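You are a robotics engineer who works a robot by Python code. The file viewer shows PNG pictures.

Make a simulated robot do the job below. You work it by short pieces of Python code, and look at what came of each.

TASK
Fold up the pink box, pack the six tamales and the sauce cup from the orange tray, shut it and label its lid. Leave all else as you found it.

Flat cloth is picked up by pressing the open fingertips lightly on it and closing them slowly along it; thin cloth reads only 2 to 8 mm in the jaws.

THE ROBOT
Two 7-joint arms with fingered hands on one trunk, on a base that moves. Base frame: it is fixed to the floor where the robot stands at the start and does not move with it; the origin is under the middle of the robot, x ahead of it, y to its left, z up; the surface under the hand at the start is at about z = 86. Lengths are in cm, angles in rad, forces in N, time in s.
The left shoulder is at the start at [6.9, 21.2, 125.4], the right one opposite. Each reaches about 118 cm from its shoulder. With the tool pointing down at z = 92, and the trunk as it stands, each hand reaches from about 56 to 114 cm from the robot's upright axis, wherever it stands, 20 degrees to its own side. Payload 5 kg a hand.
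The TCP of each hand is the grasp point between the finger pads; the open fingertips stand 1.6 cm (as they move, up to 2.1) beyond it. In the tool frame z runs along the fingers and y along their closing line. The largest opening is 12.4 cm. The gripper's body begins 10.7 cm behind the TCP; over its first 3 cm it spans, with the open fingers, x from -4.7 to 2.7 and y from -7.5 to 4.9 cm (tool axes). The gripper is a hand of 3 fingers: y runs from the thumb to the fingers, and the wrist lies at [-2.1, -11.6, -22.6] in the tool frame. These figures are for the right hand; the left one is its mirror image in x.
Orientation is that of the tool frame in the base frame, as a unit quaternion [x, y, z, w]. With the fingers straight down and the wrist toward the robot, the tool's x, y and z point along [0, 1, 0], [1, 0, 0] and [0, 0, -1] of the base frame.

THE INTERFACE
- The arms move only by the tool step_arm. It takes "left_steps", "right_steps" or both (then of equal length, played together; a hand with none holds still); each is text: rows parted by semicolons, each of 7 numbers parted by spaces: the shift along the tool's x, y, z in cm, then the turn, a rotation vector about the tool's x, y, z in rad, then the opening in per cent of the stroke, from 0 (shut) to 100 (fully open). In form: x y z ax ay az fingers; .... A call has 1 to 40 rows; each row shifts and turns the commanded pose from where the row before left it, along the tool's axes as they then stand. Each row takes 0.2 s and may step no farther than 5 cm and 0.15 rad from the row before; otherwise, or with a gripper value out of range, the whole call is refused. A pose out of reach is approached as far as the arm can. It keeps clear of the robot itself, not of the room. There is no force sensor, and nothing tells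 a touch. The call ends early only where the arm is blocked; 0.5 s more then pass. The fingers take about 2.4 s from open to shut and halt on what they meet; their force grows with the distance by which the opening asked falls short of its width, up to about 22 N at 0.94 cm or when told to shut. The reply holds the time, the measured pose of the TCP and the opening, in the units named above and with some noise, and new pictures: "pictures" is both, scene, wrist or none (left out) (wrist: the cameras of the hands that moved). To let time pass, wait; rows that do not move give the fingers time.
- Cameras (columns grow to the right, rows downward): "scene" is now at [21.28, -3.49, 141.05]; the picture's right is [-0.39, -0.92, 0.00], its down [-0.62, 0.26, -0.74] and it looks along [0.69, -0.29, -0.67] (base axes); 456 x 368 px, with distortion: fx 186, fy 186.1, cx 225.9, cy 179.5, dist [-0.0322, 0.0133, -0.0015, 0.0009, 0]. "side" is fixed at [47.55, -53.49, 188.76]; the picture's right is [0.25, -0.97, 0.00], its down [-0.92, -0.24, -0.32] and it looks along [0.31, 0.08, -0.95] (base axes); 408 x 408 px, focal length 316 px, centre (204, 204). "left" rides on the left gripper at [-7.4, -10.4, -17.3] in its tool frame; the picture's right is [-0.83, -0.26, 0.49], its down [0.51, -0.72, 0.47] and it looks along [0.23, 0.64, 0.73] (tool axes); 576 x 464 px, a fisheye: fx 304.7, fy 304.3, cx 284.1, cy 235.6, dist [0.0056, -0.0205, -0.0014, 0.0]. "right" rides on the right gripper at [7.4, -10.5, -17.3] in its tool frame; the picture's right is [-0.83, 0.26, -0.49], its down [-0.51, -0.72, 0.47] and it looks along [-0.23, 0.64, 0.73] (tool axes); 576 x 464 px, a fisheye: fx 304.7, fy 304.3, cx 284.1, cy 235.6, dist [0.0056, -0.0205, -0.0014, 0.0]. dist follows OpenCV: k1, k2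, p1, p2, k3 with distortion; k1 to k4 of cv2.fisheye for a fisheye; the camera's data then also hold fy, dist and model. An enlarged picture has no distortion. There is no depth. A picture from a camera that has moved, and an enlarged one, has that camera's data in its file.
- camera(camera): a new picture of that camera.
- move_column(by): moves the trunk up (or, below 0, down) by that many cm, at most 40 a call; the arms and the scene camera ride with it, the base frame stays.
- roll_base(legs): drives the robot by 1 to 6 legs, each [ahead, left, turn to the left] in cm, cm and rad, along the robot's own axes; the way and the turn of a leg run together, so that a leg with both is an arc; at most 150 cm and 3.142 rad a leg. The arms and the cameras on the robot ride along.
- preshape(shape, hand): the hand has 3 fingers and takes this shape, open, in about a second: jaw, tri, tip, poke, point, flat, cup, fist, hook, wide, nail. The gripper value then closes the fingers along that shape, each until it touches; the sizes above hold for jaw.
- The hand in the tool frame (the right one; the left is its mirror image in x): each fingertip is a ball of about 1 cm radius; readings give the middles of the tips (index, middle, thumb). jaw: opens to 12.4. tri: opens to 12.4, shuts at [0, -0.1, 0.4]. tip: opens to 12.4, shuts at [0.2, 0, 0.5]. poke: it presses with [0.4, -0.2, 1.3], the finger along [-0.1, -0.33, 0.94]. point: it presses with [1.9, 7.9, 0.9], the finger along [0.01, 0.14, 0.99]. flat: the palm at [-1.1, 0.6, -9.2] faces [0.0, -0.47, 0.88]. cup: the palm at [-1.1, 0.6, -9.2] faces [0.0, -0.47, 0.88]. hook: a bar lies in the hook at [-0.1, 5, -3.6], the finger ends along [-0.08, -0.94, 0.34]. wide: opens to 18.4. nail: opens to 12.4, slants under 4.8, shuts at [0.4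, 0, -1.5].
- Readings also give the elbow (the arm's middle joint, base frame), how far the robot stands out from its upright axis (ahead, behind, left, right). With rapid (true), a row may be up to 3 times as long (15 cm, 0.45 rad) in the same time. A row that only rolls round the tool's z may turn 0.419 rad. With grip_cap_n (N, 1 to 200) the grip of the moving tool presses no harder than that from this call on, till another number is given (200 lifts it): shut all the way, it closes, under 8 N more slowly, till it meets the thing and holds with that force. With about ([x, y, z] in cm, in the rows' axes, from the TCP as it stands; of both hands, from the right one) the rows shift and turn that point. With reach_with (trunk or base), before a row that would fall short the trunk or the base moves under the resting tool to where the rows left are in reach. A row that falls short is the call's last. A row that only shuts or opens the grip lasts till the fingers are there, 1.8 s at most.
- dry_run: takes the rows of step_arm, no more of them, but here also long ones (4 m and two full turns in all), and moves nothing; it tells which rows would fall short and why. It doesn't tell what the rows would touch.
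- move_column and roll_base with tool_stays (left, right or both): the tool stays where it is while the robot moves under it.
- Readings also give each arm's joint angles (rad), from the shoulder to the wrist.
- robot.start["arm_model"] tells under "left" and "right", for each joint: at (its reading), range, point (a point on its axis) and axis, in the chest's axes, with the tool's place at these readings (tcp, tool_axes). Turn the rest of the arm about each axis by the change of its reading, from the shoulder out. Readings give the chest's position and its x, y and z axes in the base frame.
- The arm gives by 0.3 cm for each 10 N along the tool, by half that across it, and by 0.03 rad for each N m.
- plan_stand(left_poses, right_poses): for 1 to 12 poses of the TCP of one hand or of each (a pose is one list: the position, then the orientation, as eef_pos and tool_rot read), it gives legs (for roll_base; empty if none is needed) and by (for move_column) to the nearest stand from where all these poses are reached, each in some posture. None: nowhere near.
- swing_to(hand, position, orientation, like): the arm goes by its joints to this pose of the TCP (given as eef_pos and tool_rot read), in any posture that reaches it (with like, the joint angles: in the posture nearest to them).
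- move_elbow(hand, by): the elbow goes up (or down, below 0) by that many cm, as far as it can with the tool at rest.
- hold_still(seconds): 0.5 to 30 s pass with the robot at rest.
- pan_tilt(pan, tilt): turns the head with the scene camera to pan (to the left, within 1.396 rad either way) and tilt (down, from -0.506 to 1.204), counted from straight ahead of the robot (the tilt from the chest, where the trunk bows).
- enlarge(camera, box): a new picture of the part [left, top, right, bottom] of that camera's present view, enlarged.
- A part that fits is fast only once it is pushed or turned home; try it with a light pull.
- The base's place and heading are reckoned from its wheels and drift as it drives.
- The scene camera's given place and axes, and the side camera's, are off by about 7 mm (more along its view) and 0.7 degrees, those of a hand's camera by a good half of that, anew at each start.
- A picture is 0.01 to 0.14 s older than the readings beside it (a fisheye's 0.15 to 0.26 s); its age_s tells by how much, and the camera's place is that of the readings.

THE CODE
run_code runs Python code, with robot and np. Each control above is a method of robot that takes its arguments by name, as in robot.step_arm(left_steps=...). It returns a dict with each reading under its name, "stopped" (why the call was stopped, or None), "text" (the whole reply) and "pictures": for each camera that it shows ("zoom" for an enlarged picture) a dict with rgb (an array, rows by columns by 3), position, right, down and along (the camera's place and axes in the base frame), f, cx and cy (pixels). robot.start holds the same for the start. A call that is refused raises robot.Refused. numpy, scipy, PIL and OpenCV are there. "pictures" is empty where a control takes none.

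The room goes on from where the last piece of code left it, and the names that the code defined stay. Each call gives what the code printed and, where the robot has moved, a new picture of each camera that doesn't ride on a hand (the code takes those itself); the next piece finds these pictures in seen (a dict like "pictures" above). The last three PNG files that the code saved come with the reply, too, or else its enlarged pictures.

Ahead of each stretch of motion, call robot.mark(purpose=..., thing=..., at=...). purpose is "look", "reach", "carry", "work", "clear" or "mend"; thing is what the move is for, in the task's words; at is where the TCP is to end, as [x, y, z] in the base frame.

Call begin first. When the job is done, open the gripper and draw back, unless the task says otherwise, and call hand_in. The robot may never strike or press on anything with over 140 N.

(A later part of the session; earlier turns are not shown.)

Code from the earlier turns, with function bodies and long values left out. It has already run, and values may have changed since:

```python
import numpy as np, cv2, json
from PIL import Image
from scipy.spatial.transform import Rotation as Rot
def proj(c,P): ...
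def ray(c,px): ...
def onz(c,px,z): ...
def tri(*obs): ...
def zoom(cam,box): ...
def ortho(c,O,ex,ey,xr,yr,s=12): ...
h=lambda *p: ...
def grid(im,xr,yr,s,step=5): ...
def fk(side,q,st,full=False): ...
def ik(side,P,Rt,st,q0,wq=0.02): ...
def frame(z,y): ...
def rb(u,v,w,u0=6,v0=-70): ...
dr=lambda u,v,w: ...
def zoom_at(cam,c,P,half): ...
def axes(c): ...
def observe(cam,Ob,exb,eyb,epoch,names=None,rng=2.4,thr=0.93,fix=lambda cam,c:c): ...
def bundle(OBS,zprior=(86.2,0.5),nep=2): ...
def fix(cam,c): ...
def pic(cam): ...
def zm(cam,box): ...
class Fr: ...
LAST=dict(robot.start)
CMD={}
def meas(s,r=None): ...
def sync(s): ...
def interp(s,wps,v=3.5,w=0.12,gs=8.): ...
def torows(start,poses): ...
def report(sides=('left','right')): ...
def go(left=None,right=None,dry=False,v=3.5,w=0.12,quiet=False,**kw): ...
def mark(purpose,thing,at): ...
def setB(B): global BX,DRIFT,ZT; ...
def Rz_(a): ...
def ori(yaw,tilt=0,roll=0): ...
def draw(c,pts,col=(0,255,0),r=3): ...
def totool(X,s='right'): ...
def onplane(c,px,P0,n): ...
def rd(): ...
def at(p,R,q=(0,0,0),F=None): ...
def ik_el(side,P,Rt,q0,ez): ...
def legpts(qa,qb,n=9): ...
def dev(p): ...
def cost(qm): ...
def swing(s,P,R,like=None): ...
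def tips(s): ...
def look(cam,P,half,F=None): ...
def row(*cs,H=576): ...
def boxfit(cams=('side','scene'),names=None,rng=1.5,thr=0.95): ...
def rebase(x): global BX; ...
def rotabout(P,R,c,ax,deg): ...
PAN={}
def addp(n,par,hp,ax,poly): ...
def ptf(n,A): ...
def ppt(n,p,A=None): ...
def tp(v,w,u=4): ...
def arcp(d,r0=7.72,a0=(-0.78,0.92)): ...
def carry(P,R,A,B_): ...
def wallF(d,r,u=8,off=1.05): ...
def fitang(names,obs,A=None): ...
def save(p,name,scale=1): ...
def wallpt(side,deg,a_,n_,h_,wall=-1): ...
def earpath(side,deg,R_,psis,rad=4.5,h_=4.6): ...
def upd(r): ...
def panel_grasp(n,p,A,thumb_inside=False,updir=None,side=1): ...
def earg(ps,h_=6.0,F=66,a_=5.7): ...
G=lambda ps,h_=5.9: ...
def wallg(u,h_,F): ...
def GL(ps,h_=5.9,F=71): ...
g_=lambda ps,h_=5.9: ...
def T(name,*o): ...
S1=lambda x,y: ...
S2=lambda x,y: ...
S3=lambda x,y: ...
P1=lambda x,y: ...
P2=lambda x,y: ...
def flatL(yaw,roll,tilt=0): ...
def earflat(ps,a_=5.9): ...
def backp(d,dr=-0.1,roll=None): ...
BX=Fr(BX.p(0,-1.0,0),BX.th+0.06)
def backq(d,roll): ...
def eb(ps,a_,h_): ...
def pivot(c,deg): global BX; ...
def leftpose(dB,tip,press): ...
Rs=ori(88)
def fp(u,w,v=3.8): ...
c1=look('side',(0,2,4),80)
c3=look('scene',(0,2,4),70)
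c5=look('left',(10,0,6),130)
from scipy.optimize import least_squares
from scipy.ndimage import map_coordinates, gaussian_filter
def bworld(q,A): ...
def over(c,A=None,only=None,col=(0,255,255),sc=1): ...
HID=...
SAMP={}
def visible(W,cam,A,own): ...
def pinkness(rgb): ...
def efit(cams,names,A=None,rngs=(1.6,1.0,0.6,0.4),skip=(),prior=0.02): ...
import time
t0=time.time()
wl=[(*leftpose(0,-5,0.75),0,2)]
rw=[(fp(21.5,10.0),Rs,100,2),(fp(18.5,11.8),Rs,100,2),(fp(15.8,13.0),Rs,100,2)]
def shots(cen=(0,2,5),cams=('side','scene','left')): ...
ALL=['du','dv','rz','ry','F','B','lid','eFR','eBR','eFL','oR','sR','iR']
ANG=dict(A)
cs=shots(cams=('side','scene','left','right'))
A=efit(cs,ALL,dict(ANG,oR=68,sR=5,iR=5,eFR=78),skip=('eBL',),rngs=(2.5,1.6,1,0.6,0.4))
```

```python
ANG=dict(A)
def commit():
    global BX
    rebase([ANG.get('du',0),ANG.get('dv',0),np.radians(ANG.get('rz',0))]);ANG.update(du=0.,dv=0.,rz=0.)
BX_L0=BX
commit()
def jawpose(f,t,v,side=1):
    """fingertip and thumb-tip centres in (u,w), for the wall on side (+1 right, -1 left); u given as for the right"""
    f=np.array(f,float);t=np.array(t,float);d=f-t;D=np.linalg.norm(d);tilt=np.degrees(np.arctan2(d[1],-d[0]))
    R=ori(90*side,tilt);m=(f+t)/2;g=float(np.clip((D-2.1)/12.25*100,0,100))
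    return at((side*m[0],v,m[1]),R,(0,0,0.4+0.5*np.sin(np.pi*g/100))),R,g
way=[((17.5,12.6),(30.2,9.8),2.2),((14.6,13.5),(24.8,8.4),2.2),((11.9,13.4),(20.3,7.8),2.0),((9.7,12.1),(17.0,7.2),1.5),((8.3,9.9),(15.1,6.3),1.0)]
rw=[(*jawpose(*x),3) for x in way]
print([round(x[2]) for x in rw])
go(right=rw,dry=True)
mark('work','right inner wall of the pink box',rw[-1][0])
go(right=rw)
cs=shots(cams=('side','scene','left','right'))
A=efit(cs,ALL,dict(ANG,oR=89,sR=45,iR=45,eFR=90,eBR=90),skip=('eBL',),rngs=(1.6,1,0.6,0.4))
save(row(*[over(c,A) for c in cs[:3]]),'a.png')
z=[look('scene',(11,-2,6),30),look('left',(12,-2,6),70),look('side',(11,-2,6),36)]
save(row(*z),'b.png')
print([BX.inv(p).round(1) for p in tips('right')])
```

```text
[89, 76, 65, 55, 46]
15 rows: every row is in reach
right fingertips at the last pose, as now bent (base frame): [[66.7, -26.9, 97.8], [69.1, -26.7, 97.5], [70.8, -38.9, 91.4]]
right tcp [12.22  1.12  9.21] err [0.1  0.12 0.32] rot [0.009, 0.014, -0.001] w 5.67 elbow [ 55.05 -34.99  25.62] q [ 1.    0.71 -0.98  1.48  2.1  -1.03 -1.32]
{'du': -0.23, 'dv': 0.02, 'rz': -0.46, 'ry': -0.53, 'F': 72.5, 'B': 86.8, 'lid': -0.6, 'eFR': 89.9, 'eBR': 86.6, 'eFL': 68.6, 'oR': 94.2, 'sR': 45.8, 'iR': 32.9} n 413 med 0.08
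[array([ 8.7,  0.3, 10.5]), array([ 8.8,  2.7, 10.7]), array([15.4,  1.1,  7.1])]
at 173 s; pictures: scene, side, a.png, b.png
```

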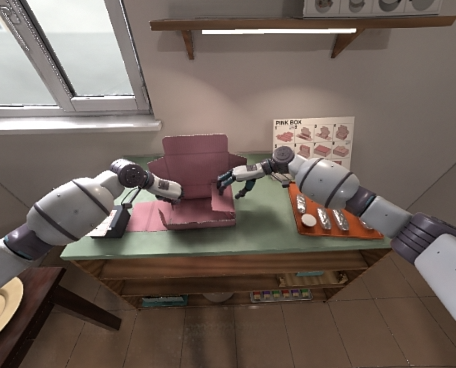

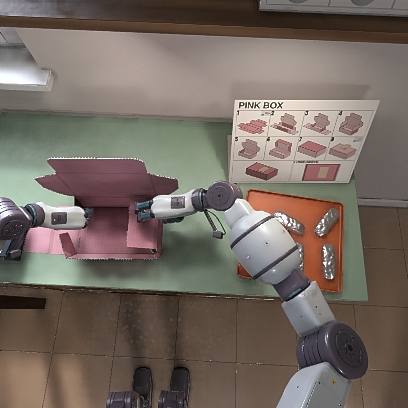

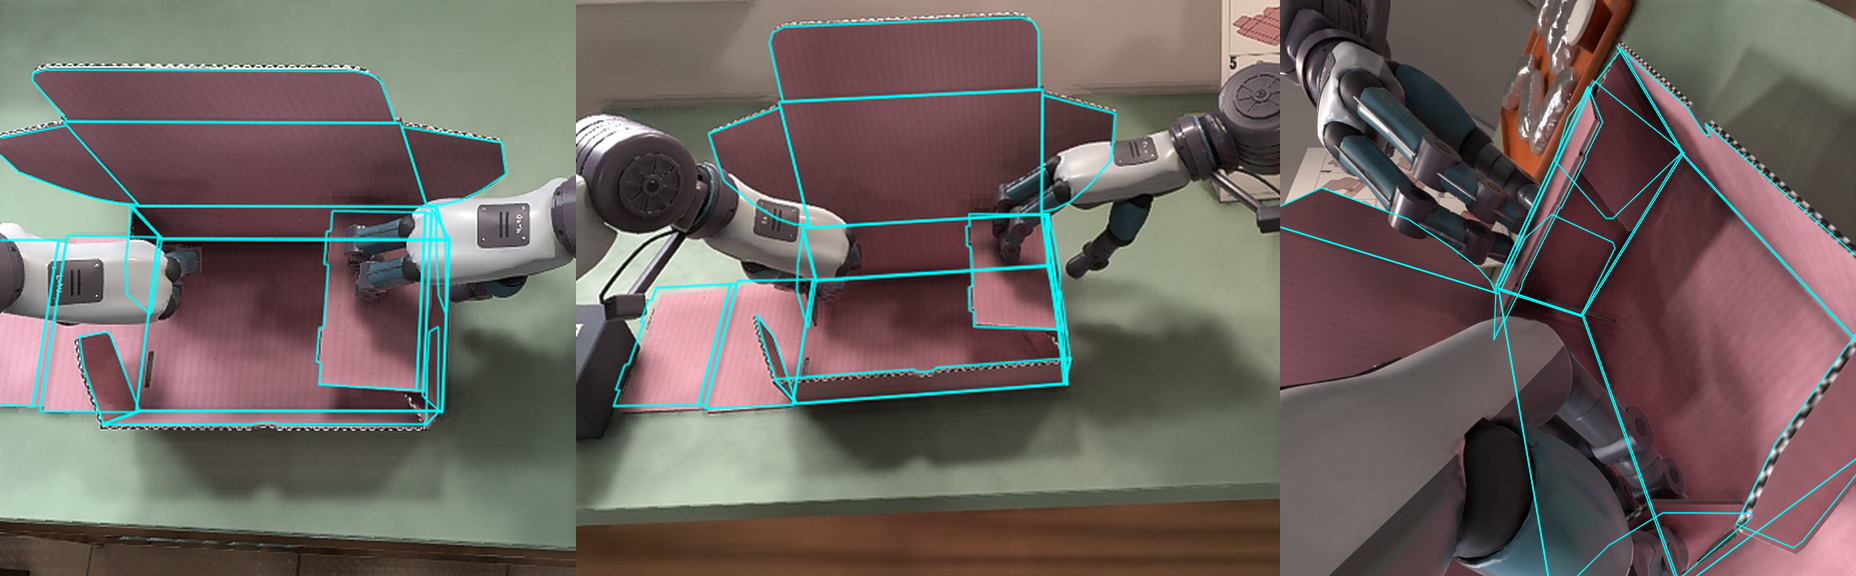

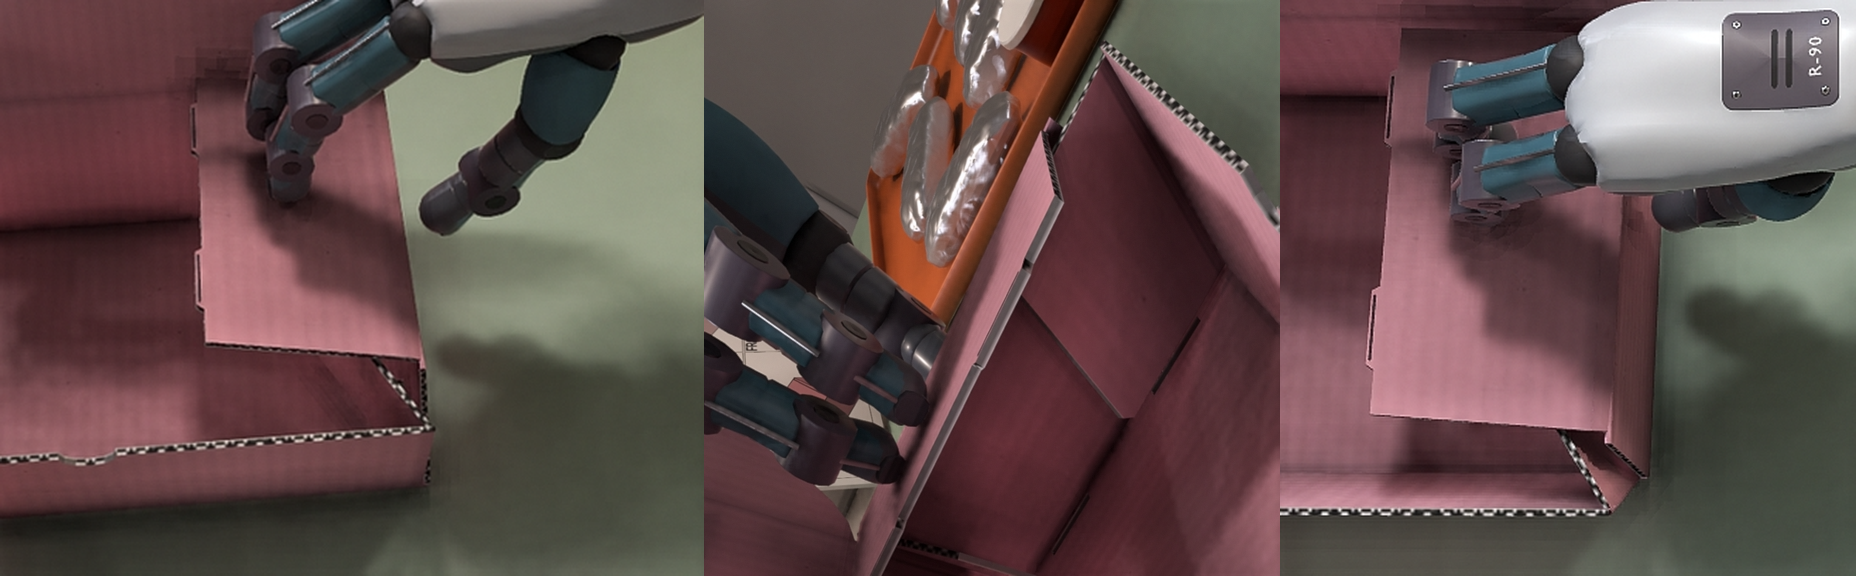

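```python
ANG=dict(A);ANG['ry']=0.;commit()
way=[((8.0,8.3),(15.1,5.7),0.7),((8.2,6.5),(15.1,5.0),0.4)]
rw=[(*jawpose(*x),3) for x in way]
print([round(x[2]) for x in rw])
mark('work','right inner wall of the pink box',rw[-1][0])
go(right=rw)
cs=shots(cams=('side','scene','left','right'))
A=efit(cs,ALL,dict(ANG,oR=92,sR=62,iR=58,eFR=98,eBR=90,F=80),skip=('eBL',),rngs=(1.6,1,0.6,0.4))
z=[look('scene',(11,-2,6),30),look('left',(12,-2,6),70),look('side',(11,-2,6),36)]
save(row(*[over(c,A) for c in cs[:3]]),'a.png')
save(row(*z),'b.png')
print([BX.inv(p).round(1) for p in tips('right')])
```

```text
[45, 40]
right tcp [11.71  0.99  9.7 ] err [-0.13  0.59  3.09] rot [0.011, 0.076, -0.012] w 5.27 elbow [ 55.85 -32.52  28.75] q [ 1.11  0.72 -1.09  1.55  1.89 -1.01 -1.08]
{'du': 0.09, 'dv': -0.05, 'rz': -0.02, 'ry': -0.18, 'F': 73.0, 'B': 85.7, 'lid': 1.1, 'eFR': 89.6, 'eBR': 87.6, 'eFL': 68.2, 'oR': 100.1, 'sR': 47.3, 'iR': 57.8} n 396 med 0.08
[array([ 8.3,  0.3, 10.4]), array([ 8.4,  2.7, 10.4]), array([15.1,  1. ,  8.5])]
at 174 s; pictures: scene, side, a.png, b.png
```

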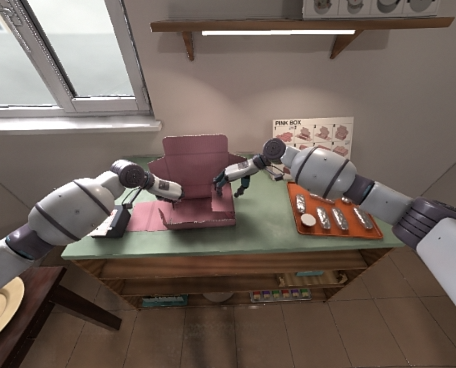

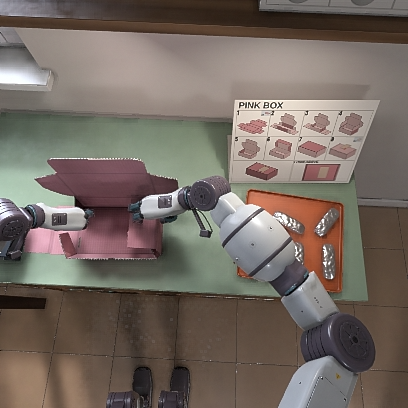

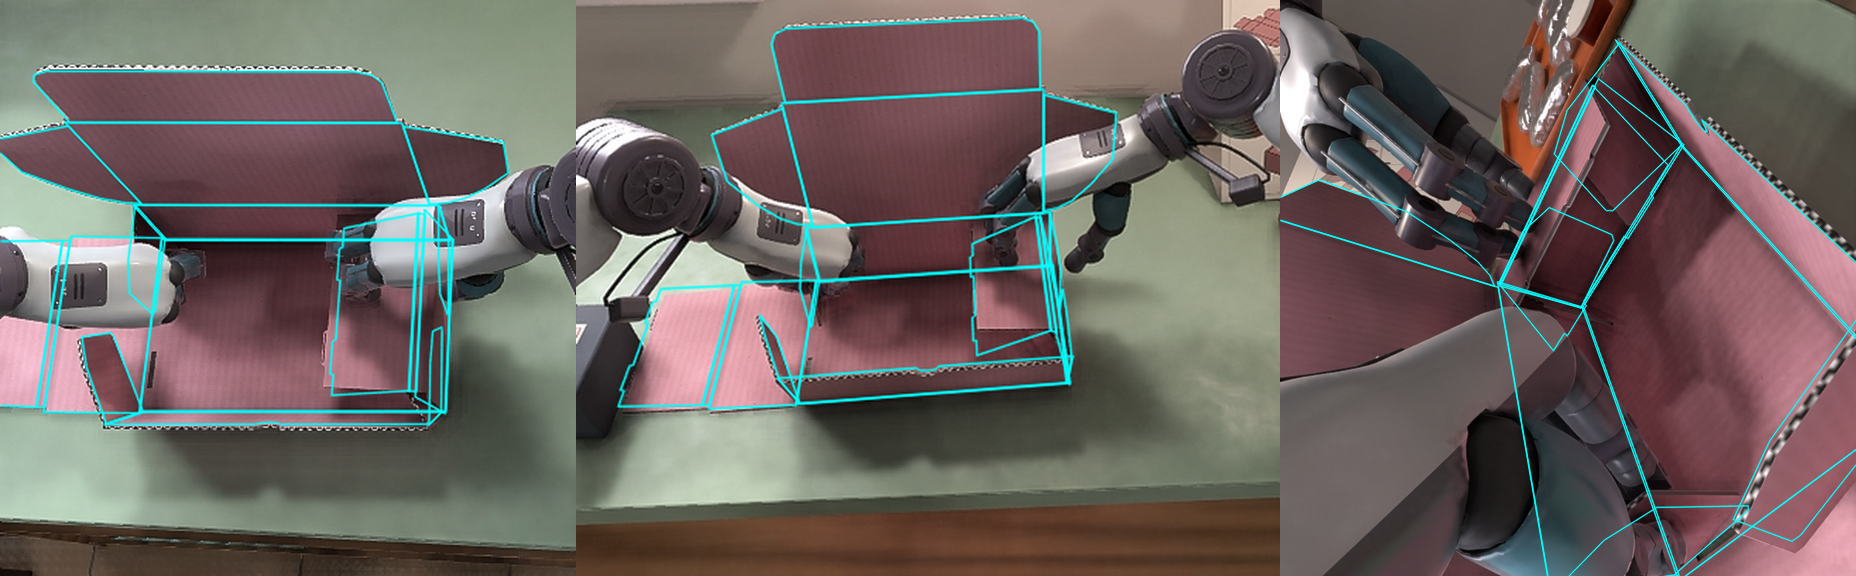

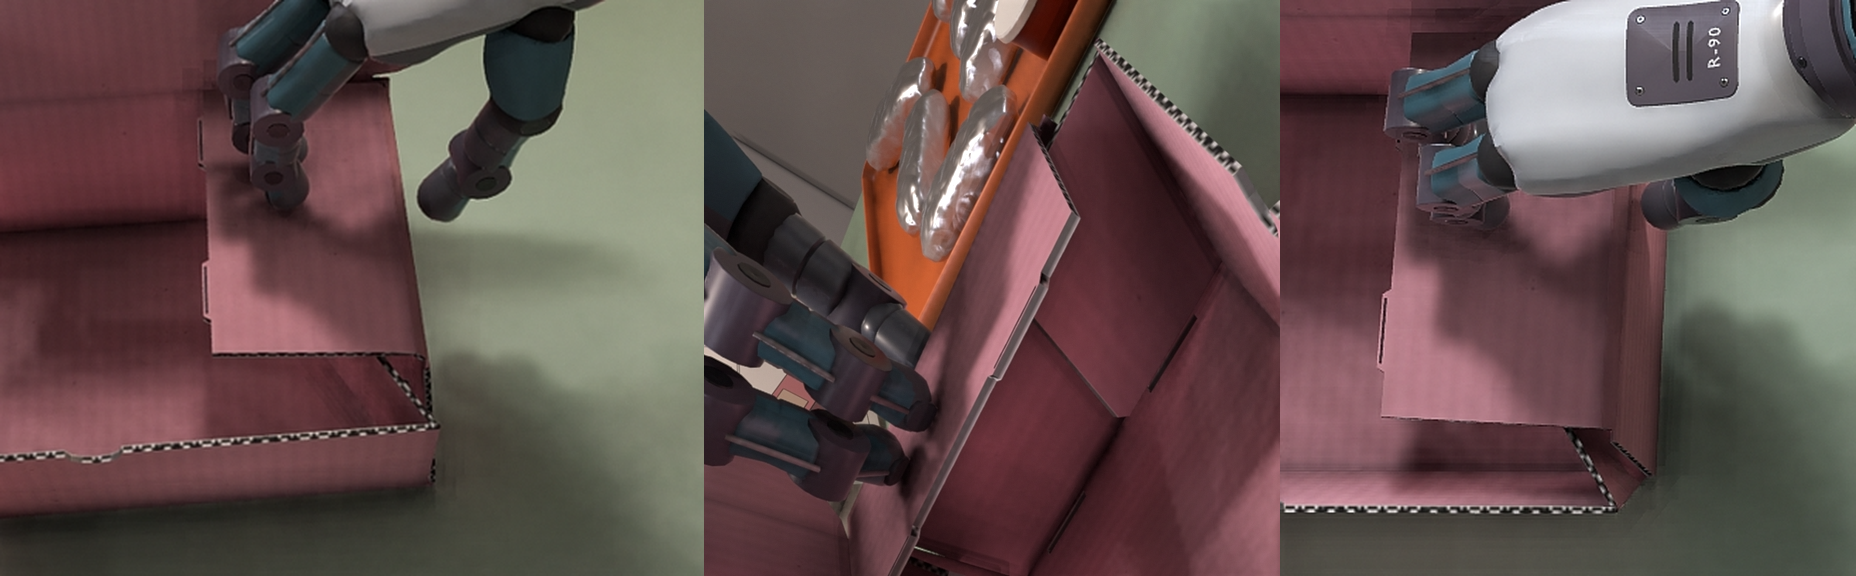

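```python
ANG.update(F=73,oR=94,sR=46,iR=37,eFR=110,B=86,lid=0,du=0.09,dv=-0.05);commit()
def ipose(p,yaw,tilt,g,roll=0):
    R=ori(yaw,tilt,roll);return at(p,R,(0.85,1+0.0615*g,0.4)),R,g
def jt(x):
    P,R,g=x[:3];return [BX.inv(P+R@np.array(q)).round(1) for q in ((0.85,1+0.0615*g,0.4),(-1.6,1+0.0615*g,0.45),(0,-1.1-0.061*g,0.35))]
rw=[(*ipose((8.3,0.3,11.1),88,12,42),2),(*ipose((8.0,0.3,11.2),65,4,65),4),(*ipose((7.6,0.2,11.3),35,3,90),5),(*ipose((7.3,0.1,11.2),14,8,100),4),(*ipose((7.3,0.1,11.1),10,18,100),2)]
for x in rw: print(jt(x))
r=go(right=rw,dry=True)
```

```text
[array([ 8.3,  0.3, 11.1]), array([ 8.4,  2.7, 11.1]), array([15.4,  0.9,  9.6])]
[array([ 8. ,  0.3, 11.2]), array([ 9. ,  2.5, 11.2]), array([17.5, -3.2, 10.5])]
[array([ 7.6,  0.2, 11.3]), array([ 9.6,  1.6, 11.3]), array([ 15.8, -10.1,  10.7])]
[array([ 7.3,  0.1, 11.2]), array([ 9.7,  0.7, 11.2]), array([ 11.6, -13.5,   9.3])]
[array([ 7.3,  0.1, 11.1]), array([ 9.7,  0.5, 11.1]), array([ 10.5, -13.2,   6.7])]
17 rows: every row is in reach
right fingertips at the last pose, as now bent (base frame): [[63.8, -30.0, 96.1], [64.7, -32.1, 96.1], [58.0, -33.5, 93.9]]
at 174 s; pictures: scene, side
```

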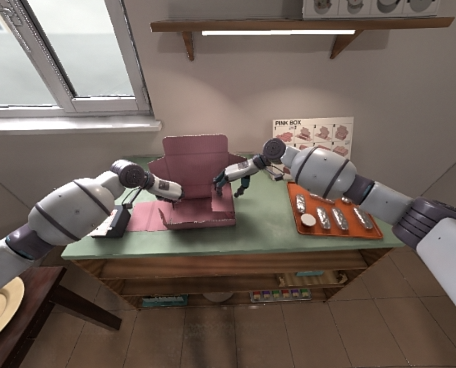

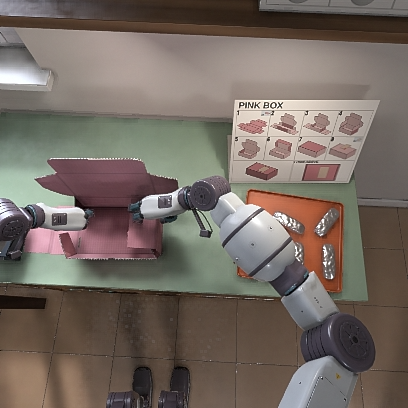

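```python
mark('mend','front wall of the pink box',rw[-1][0])
go(right=rw)
cs=shots(cams=('side','scene','left','right'))
A=efit(cs,ALL,dict(ANG,oR=92,sR=42,iR=36,eFR=105,F=70),skip=('eBL',),rngs=(1.6,1,0.6,0.4))
z=[look('right',(11,-5,6),130),look('left',(12,-2,6),70),look('side',(11,-2,6),36)]
save(row(*[over(c,A) for c in cs[:3]]),'a.png')
save(row(*z),'b.png')
print([BX.inv(p).round(1) for p in tips('right')])
```

```text
right tcp [ 9.14 -6.43  9.42] err [-0.2   0.14  0.15] rot [0.003, 0.002, 0.004] w 12.13 elbow [ 56.01 -37.7   22.92] q [ 0.91  0.74 -1.21  2.21  0.06 -1.31  1.19]
{'du': 0.17, 'dv': -0.01, 'rz': -0.43, 'ry': -0.16, 'F': 72.0, 'B': 86.5, 'lid': -0.5, 'eFR': 106.1, 'eBR': 84.8, 'eFL': 68.0, 'oR': 89.7, 'sR': 42.8, 'iR': 35.5} n 394 med 0.05
[array([ 7. ,  0.5, 11.5]), array([ 9.5,  0.7, 11.2]), array([ 10.3, -13.1,   7. ])]
at 178 s; pictures: scene, side, a.png, b.png
```

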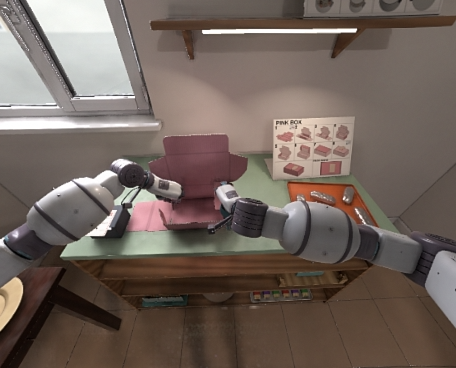

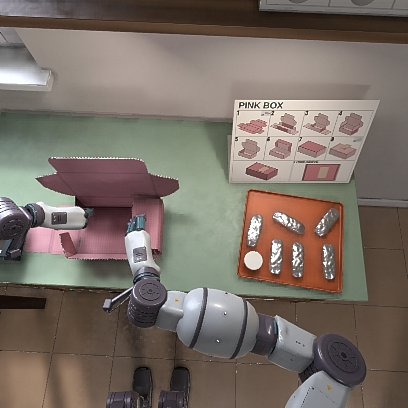

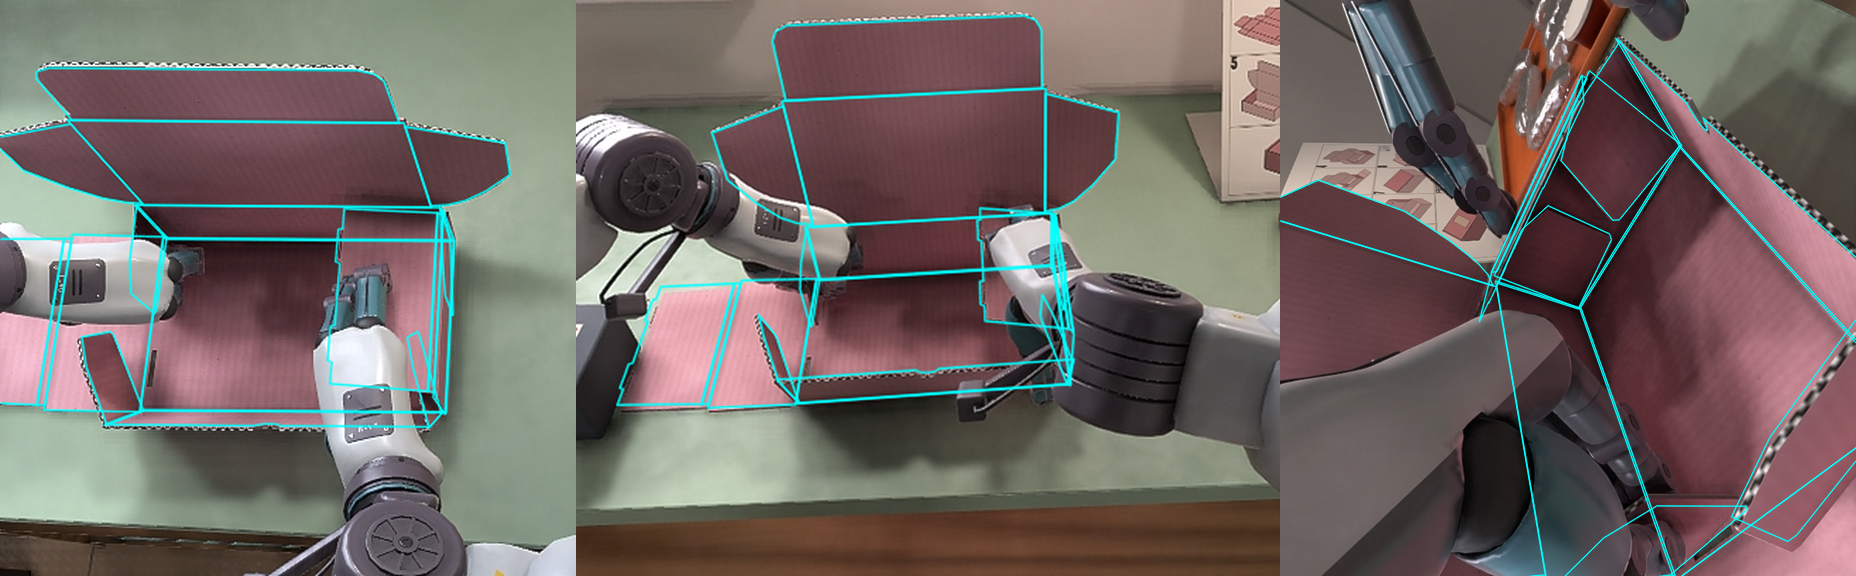

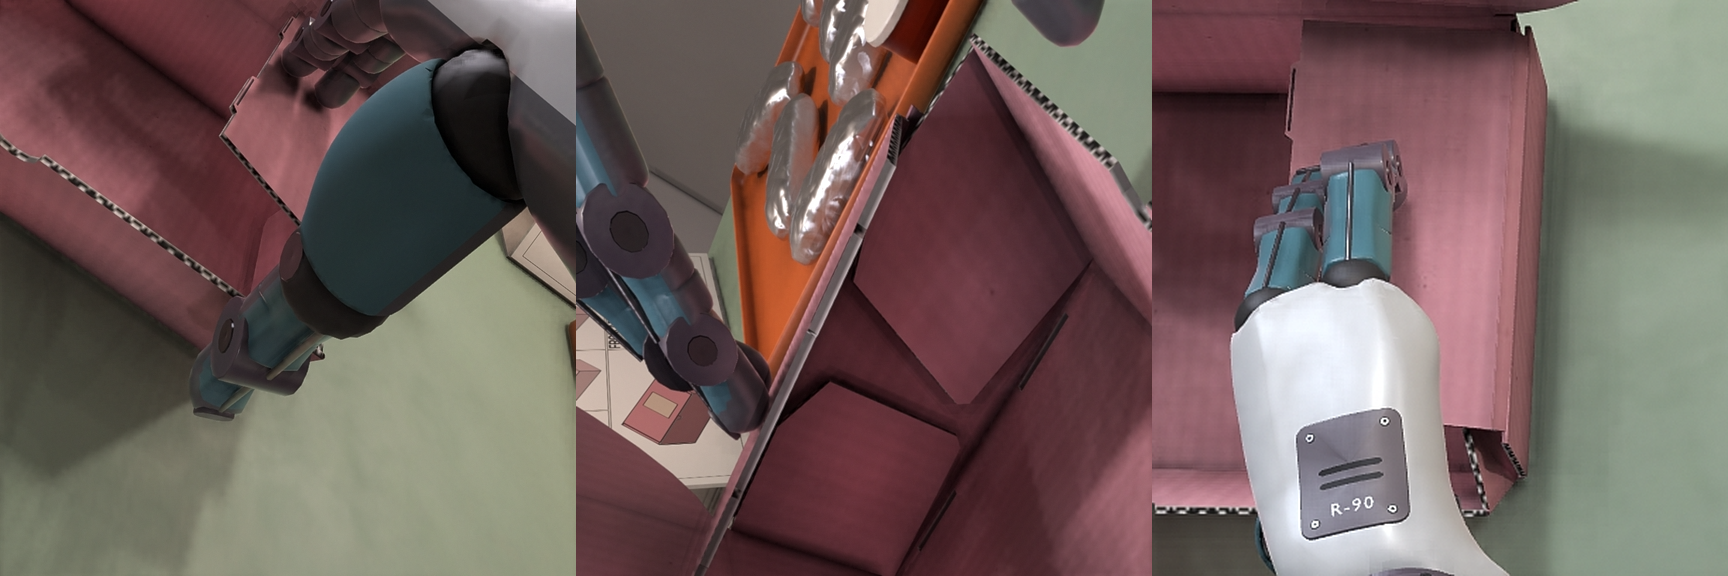

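```python
ANG=dict(A);ANG['ry']=0.;commit()
def ft(p,t,yaw=None):
    """index tip p and thumb tip t (box frame) -> pose"""
    p=np.array(p,float);t=np.array(t,float)
    def f(x): return jt_(ipose(p,*x))[2]-t
    s=least_squares(f,[30,15,60]);return ipose(p,*s.x)
def jt_(x):
    P,R,g=x[:3];return [BX.inv(P+R@np.array(q)) for q in ((0.85,1+0.0615*g,0.4),(-1.6,1+0.0615*g,0.45),(0,-1.1-0.061*g,0.35))]
rw=[(*ft((7.1,0.1,11.1),(10.4,-11.3,6.5)),2),(*ft((7.1,0.1,11.0),(10.5,-9.45,6.4)),3)]
for x in rw: print(jt(x),x[2])
mark('work','front wall of the pink box',rw[-1][0])
go(right=rw)
cs=shots(cams=('side','scene','left','right'))
A=efit(cs,ALL,dict(ANG,eFR=92,F=86),skip=('eBL',),rngs=(1.6,1,0.6,0.4))
z=[look('right',(11,-5,6),130),look('left',(12,-2,6),70),look('side',(11,-2,6),36)]
save(row(*[over(c,A) for c in cs[:3]]),'a.png')
save(row(*z),'b.png')
print([BX.inv(p).round(1) for p in tips('right')])
```

```text
[array([ 7.1,  0.1, 11.1]), array([ 9.5,  0.6, 11.1]), array([ 10.4, -11.3,   6.5])] 86.52900523843127
[array([ 7.1,  0.1, 11. ]), array([ 9.5,  0.7, 11. ]), array([10.5, -9.5,  6.4])] 73.46479120508243
right tcp [ 9.32 -4.68  9.01] err [ 0.07  0.01 -0.04] rot [-0.001, -0.004, 0.002] w 6.01 elbow [ 58.05 -38.81  23.41] q [ 0.89  0.78 -1.22  2.18 -0.06 -1.14  1.21]
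{'du': 0.27, 'dv': 0.72, 'rz': 2.57, 'ry': -0.24, 'F': 91.8, 'B': 87.5, 'lid': -0.2, 'eFR': 91.3, 'eBR': 84.5, 'eFL': 66.3, 'oR': 90.6, 'sR': 40.5, 'iR': 33.6} n 374 med 0.07
[array([ 7.6, -1.5, 10. ]), array([ 9.8, -0.5, 10.3]), array([10.1, -8.1,  6.9])]
at 181 s; pictures: scene, side, a.png, b.png
```

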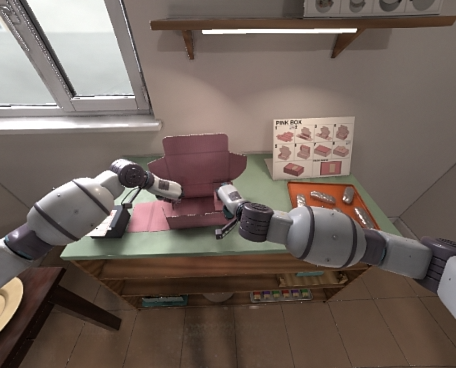

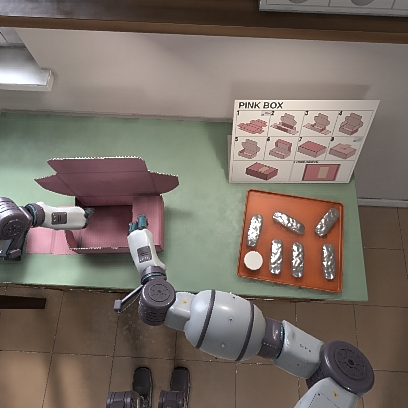

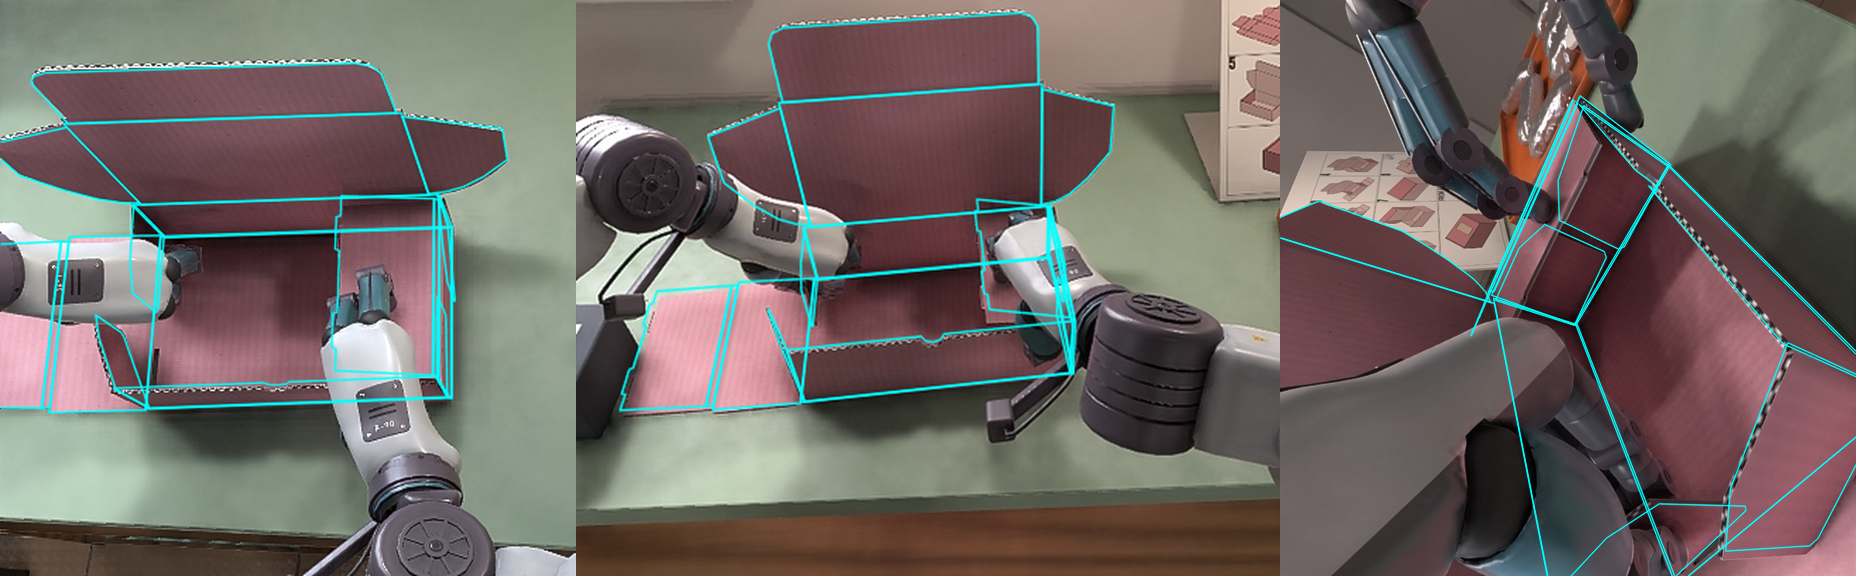

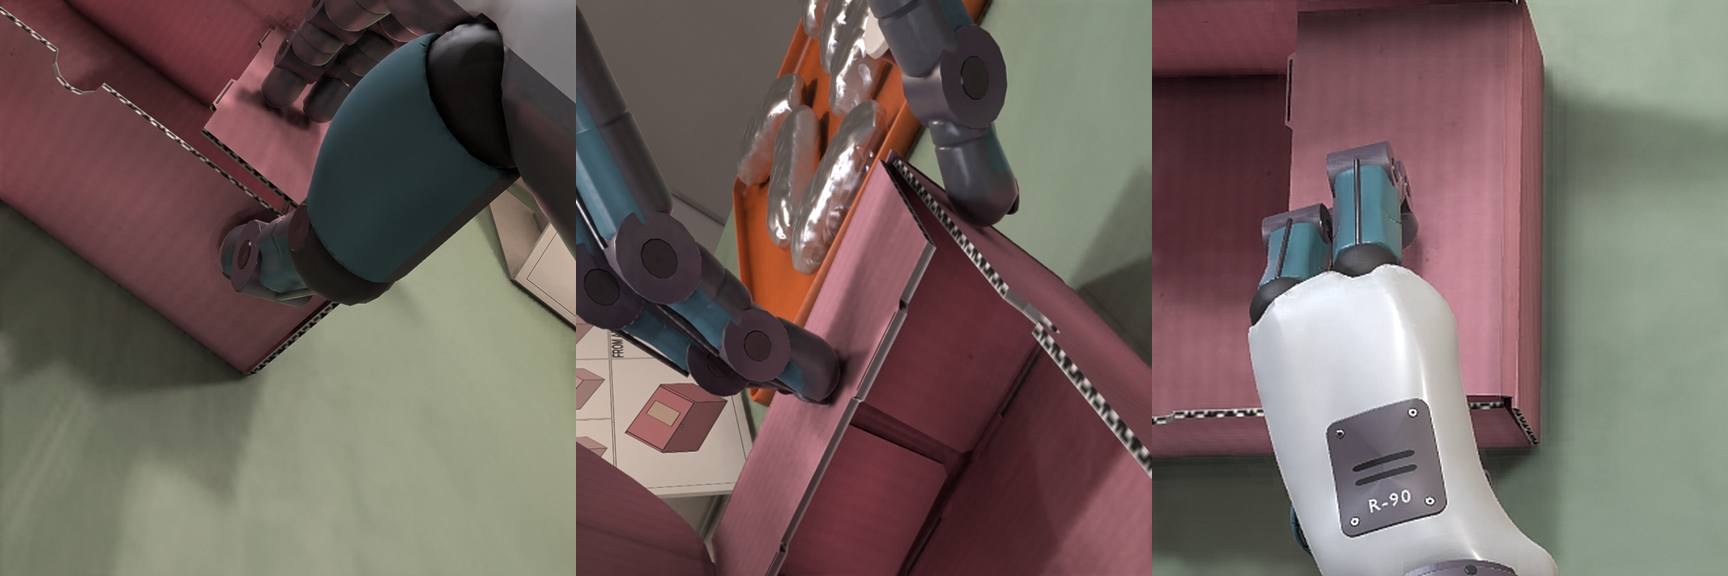

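```python
ANG=dict(A);ANG['ry']=0.;commit()
QT=np.array(LAST['right_fingertips']);print(QT,[BX.inv(p).round(2) for p in tips('right')])
Pm,Rm=meas('right')
def rigid(mid,th_u,th_w,roll):
    def mk(x):
        R=ori(x[0],x[1],roll);return at(mid,R,QT[1]),R
    def f(x):
        P,R=mk(x);t=BX.inv(P+R@QT[2]);return [t[0]-th_u,t[2]-th_w]
    P,R=mk(least_squares(f,[12,20]).x);print([BX.inv(P+R@q).round(1) for q in QT]);return P,R
m0=BX.inv(tips('right')[1]);t0_=BX.inv(tips('right')[2])
g0=CMD['right'][2]
rw=[(*rigid((9.3,m0[1],9.1),t0_[0]+0.2,6.6,-6),g0,3),(*rigid((9.3,m0[1]+0.1,7.55),t0_[0]+0.6,5.8,-12),g0,3)]
go(right=rw,dry=True)
mark('work','right inner wall of the pink box',rw[-1][0])
go(right=rw[:1])
if abs(meas('right')[0][2]-CMD['right'][0][2])<0.45: go(right=rw[1:])
cs=shots(cams=('side','scene','left','right'))
A=efit(cs,ALL,dict(ANG,eFR=90,F=88,sR=62,iR=62),skip=('eBL',),rngs=(1.6,1,0.6,0.4))
z=[look('right',(11,-5,6),130),look('left',(12,-2,6),70),look('side',(11,-2,6),36)]
save(row(*[over(c,A) for c in cs[:3]]),'a.png')
save(row(*z),'b.png')
print([BX.inv(p).round(1) for p in tips('right')])
```

```text
[[ 0.82  3.63  0.55]
 [-1.53  4.07  0.43]
 [ 0.12 -4.05  0.43]] [array([ 7.24, -2.52, 10.02]), array([ 9.46, -1.68, 10.32]), array([ 9.43, -9.24,  6.93])]
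[array([ 7.1, -2.6,  8.6]), array([ 9.3, -1.7,  9.1]), array([ 9.6, -9.6,  6.6])]
[array([ 7.2, -2.5,  6.9]), array([ 9.3, -1.6,  7.5]), array([10. , -9.6,  5.8])]
6 rows: every row is in reach
right fingertips at the last pose, as now bent (base frame): [[65.5, -29.2, 92.9], [67.0, -30.9, 93.6], [59.5, -34.1, 91.8]]
right tcp [ 8.71 -5.91  8.21] err [-0.06  0.01  0.03] rot [0.005, -0.003, -0.001] w 6.01 elbow [ 53.98 -38.95  24.25] q [ 0.97  0.73 -1.26  2.16  0.09 -1.27  1.09]
right tcp [ 8.72 -5.81  6.92] err [-0.22  0.09 -0.02] rot [0.001, -0.0, 0.005] w 5.96 elbow [ 52.5  -36.7   24.69] q [ 1.02  0.68 -1.29  2.11  0.19 -1.37  0.98]
{'du': -0.0, 'dv': -0.06, 'rz': -0.1, 'ry': -0.24, 'F': 88.6, 'B': 87.6, 'lid': 0.2, 'eFR': 80.7, 'eBR': 82.0, 'eFL': 66.1, 'oR': 93.4, 'sR': 67.8, 'iR': 54.0} n 356 med 0.07
[array([ 7. , -2.5,  6.9]), array([ 9.1, -1.6,  7.5]), array([10. , -9.6,  5.8])]
at 183 s; pictures: scene, side, a.png, b.png
```

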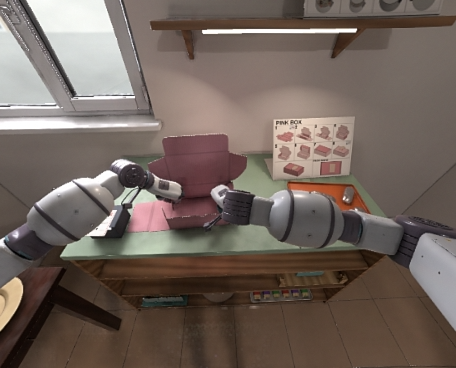

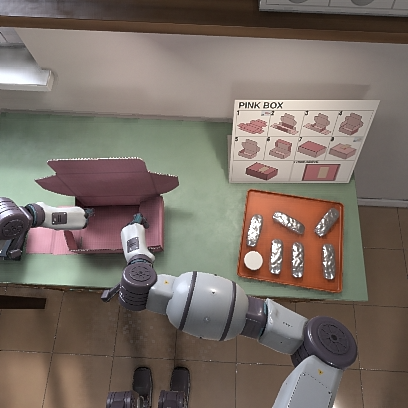

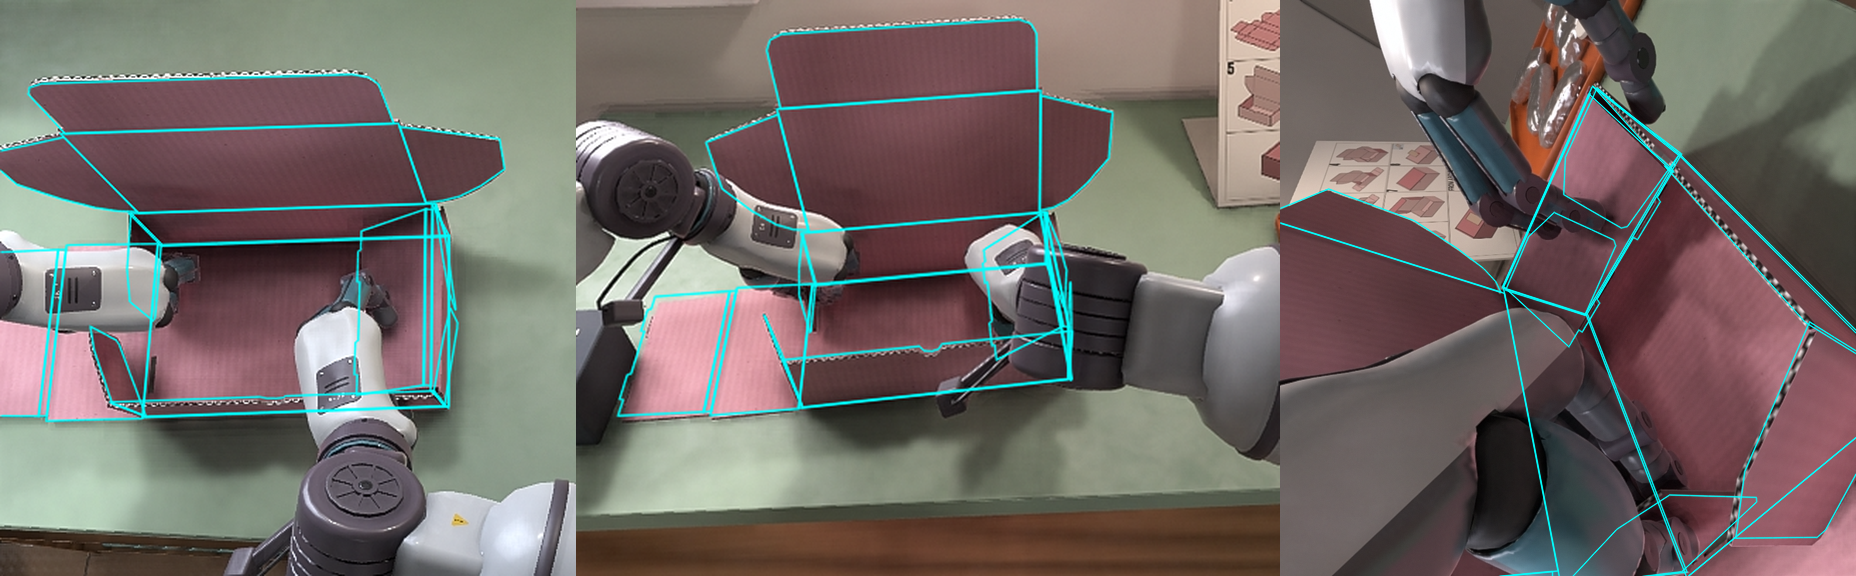

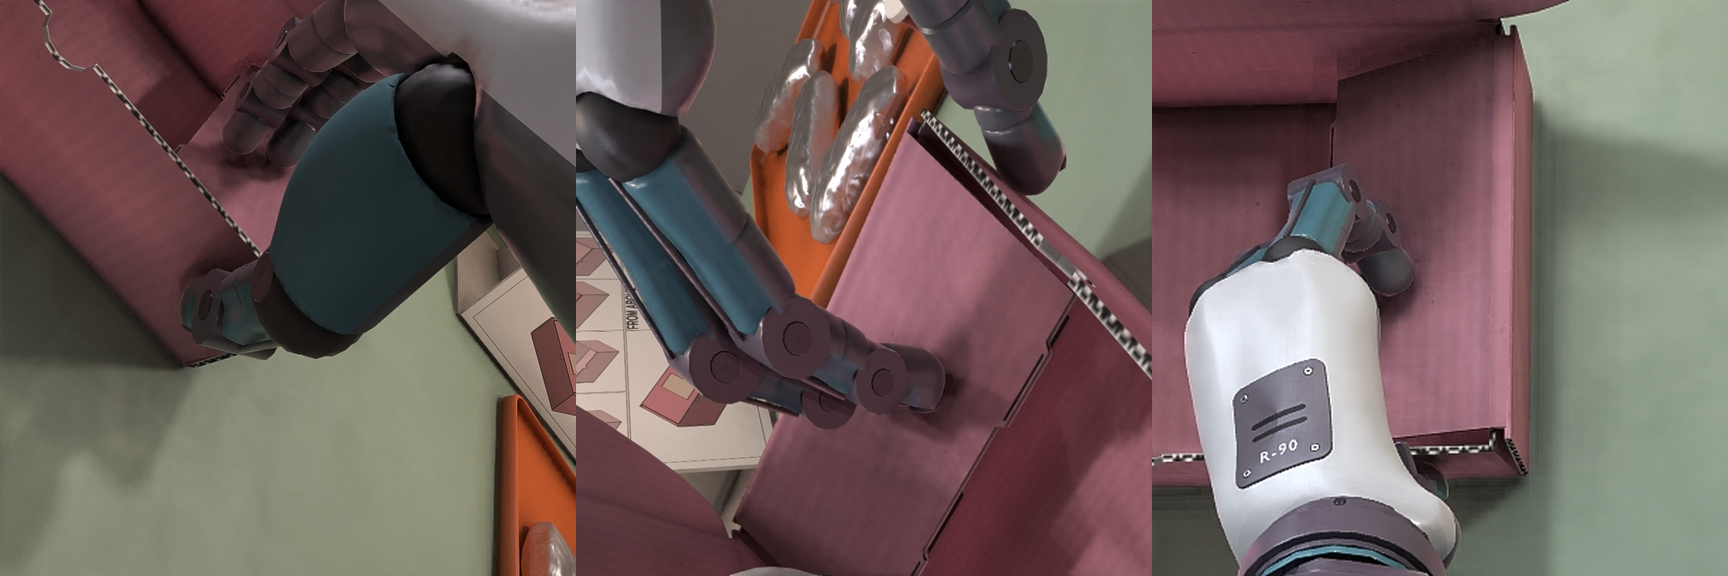

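```python
ANG=dict(A);ANG.update(ry=0.,eFR=90,eBR=90);commit()
m0=BX.inv(tips('right')[1]);t0_=BX.inv(tips('right')[2])
rw=[(*rigid((9.45,m0[1]+0.1,6.3),t0_[0]+0.5,5.7,-10),g0,2),(*rigid((9.9,m0[1]+0.2,5.0),t0_[0]+1.2,5.4,-6),g0,2)]
go(right=rw,dry=True)
mark('work','right inner wall of the pink box',rw[-1][0])
go(right=rw)
cs=shots(cams=('side','scene','left','right'))
A=efit(cs,['du','dv','rz','ry','F','B','lid','eFL','oR','sR','iR'],dict(ANG,oR=89,sR=76,iR=72),skip=('eBL','eFR','eBR'),rngs=(1.6,1,0.6,0.4))
z=[look('right',(11,-5,6),130),look('left',(12,-2,6),70),look('side',(11,-2,6),36)]
save(row(*[over(c,A) for c in cs[:3]]),'a.png')
save(row(*z),'b.png')
print([BX.inv(p).round(1) for p in tips('right')])
```

```text
[array([ 7.4, -2.5,  5.8]), array([ 9.5, -1.4,  6.3]), array([10.5, -9.6,  5.7])]
[array([ 7.9, -2.5,  4.7]), array([ 9.9, -1.3,  5. ]), array([11.2, -9.4,  5.4])]
4 rows: every row is in reach
right fingertips at the last pose, as now bent (base frame): [[65.6, -29.9, 90.7], [67.5, -31.4, 91.0], [59.9, -35.3, 91.5]]
right tcp [ 9.7  -5.47  5.44] err [-0.16  0.14 -0.11] rot [0.004, -0.008, 0.004] w 5.97 elbow [ 52.42 -34.54  27.16] q [ 1.09  0.68 -1.26  2.    0.56 -1.33  0.81]
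{'du': 0.22, 'dv': 0.03, 'rz': 0.43, 'ry': -0.1, 'F': 88.0, 'B': 87.4, 'lid': 0.2, 'eFL': 66.5, 'oR': 93.0, 'sR': 92.1, 'iR': 60.2} n 318 med 0.07
[array([ 7.7, -2.4,  4.6]), array([ 9.6, -1.1,  4.9]), array([11.3, -9.4,  5.3])]
at 184 s; pictures: scene, side, a.png, b.png
```

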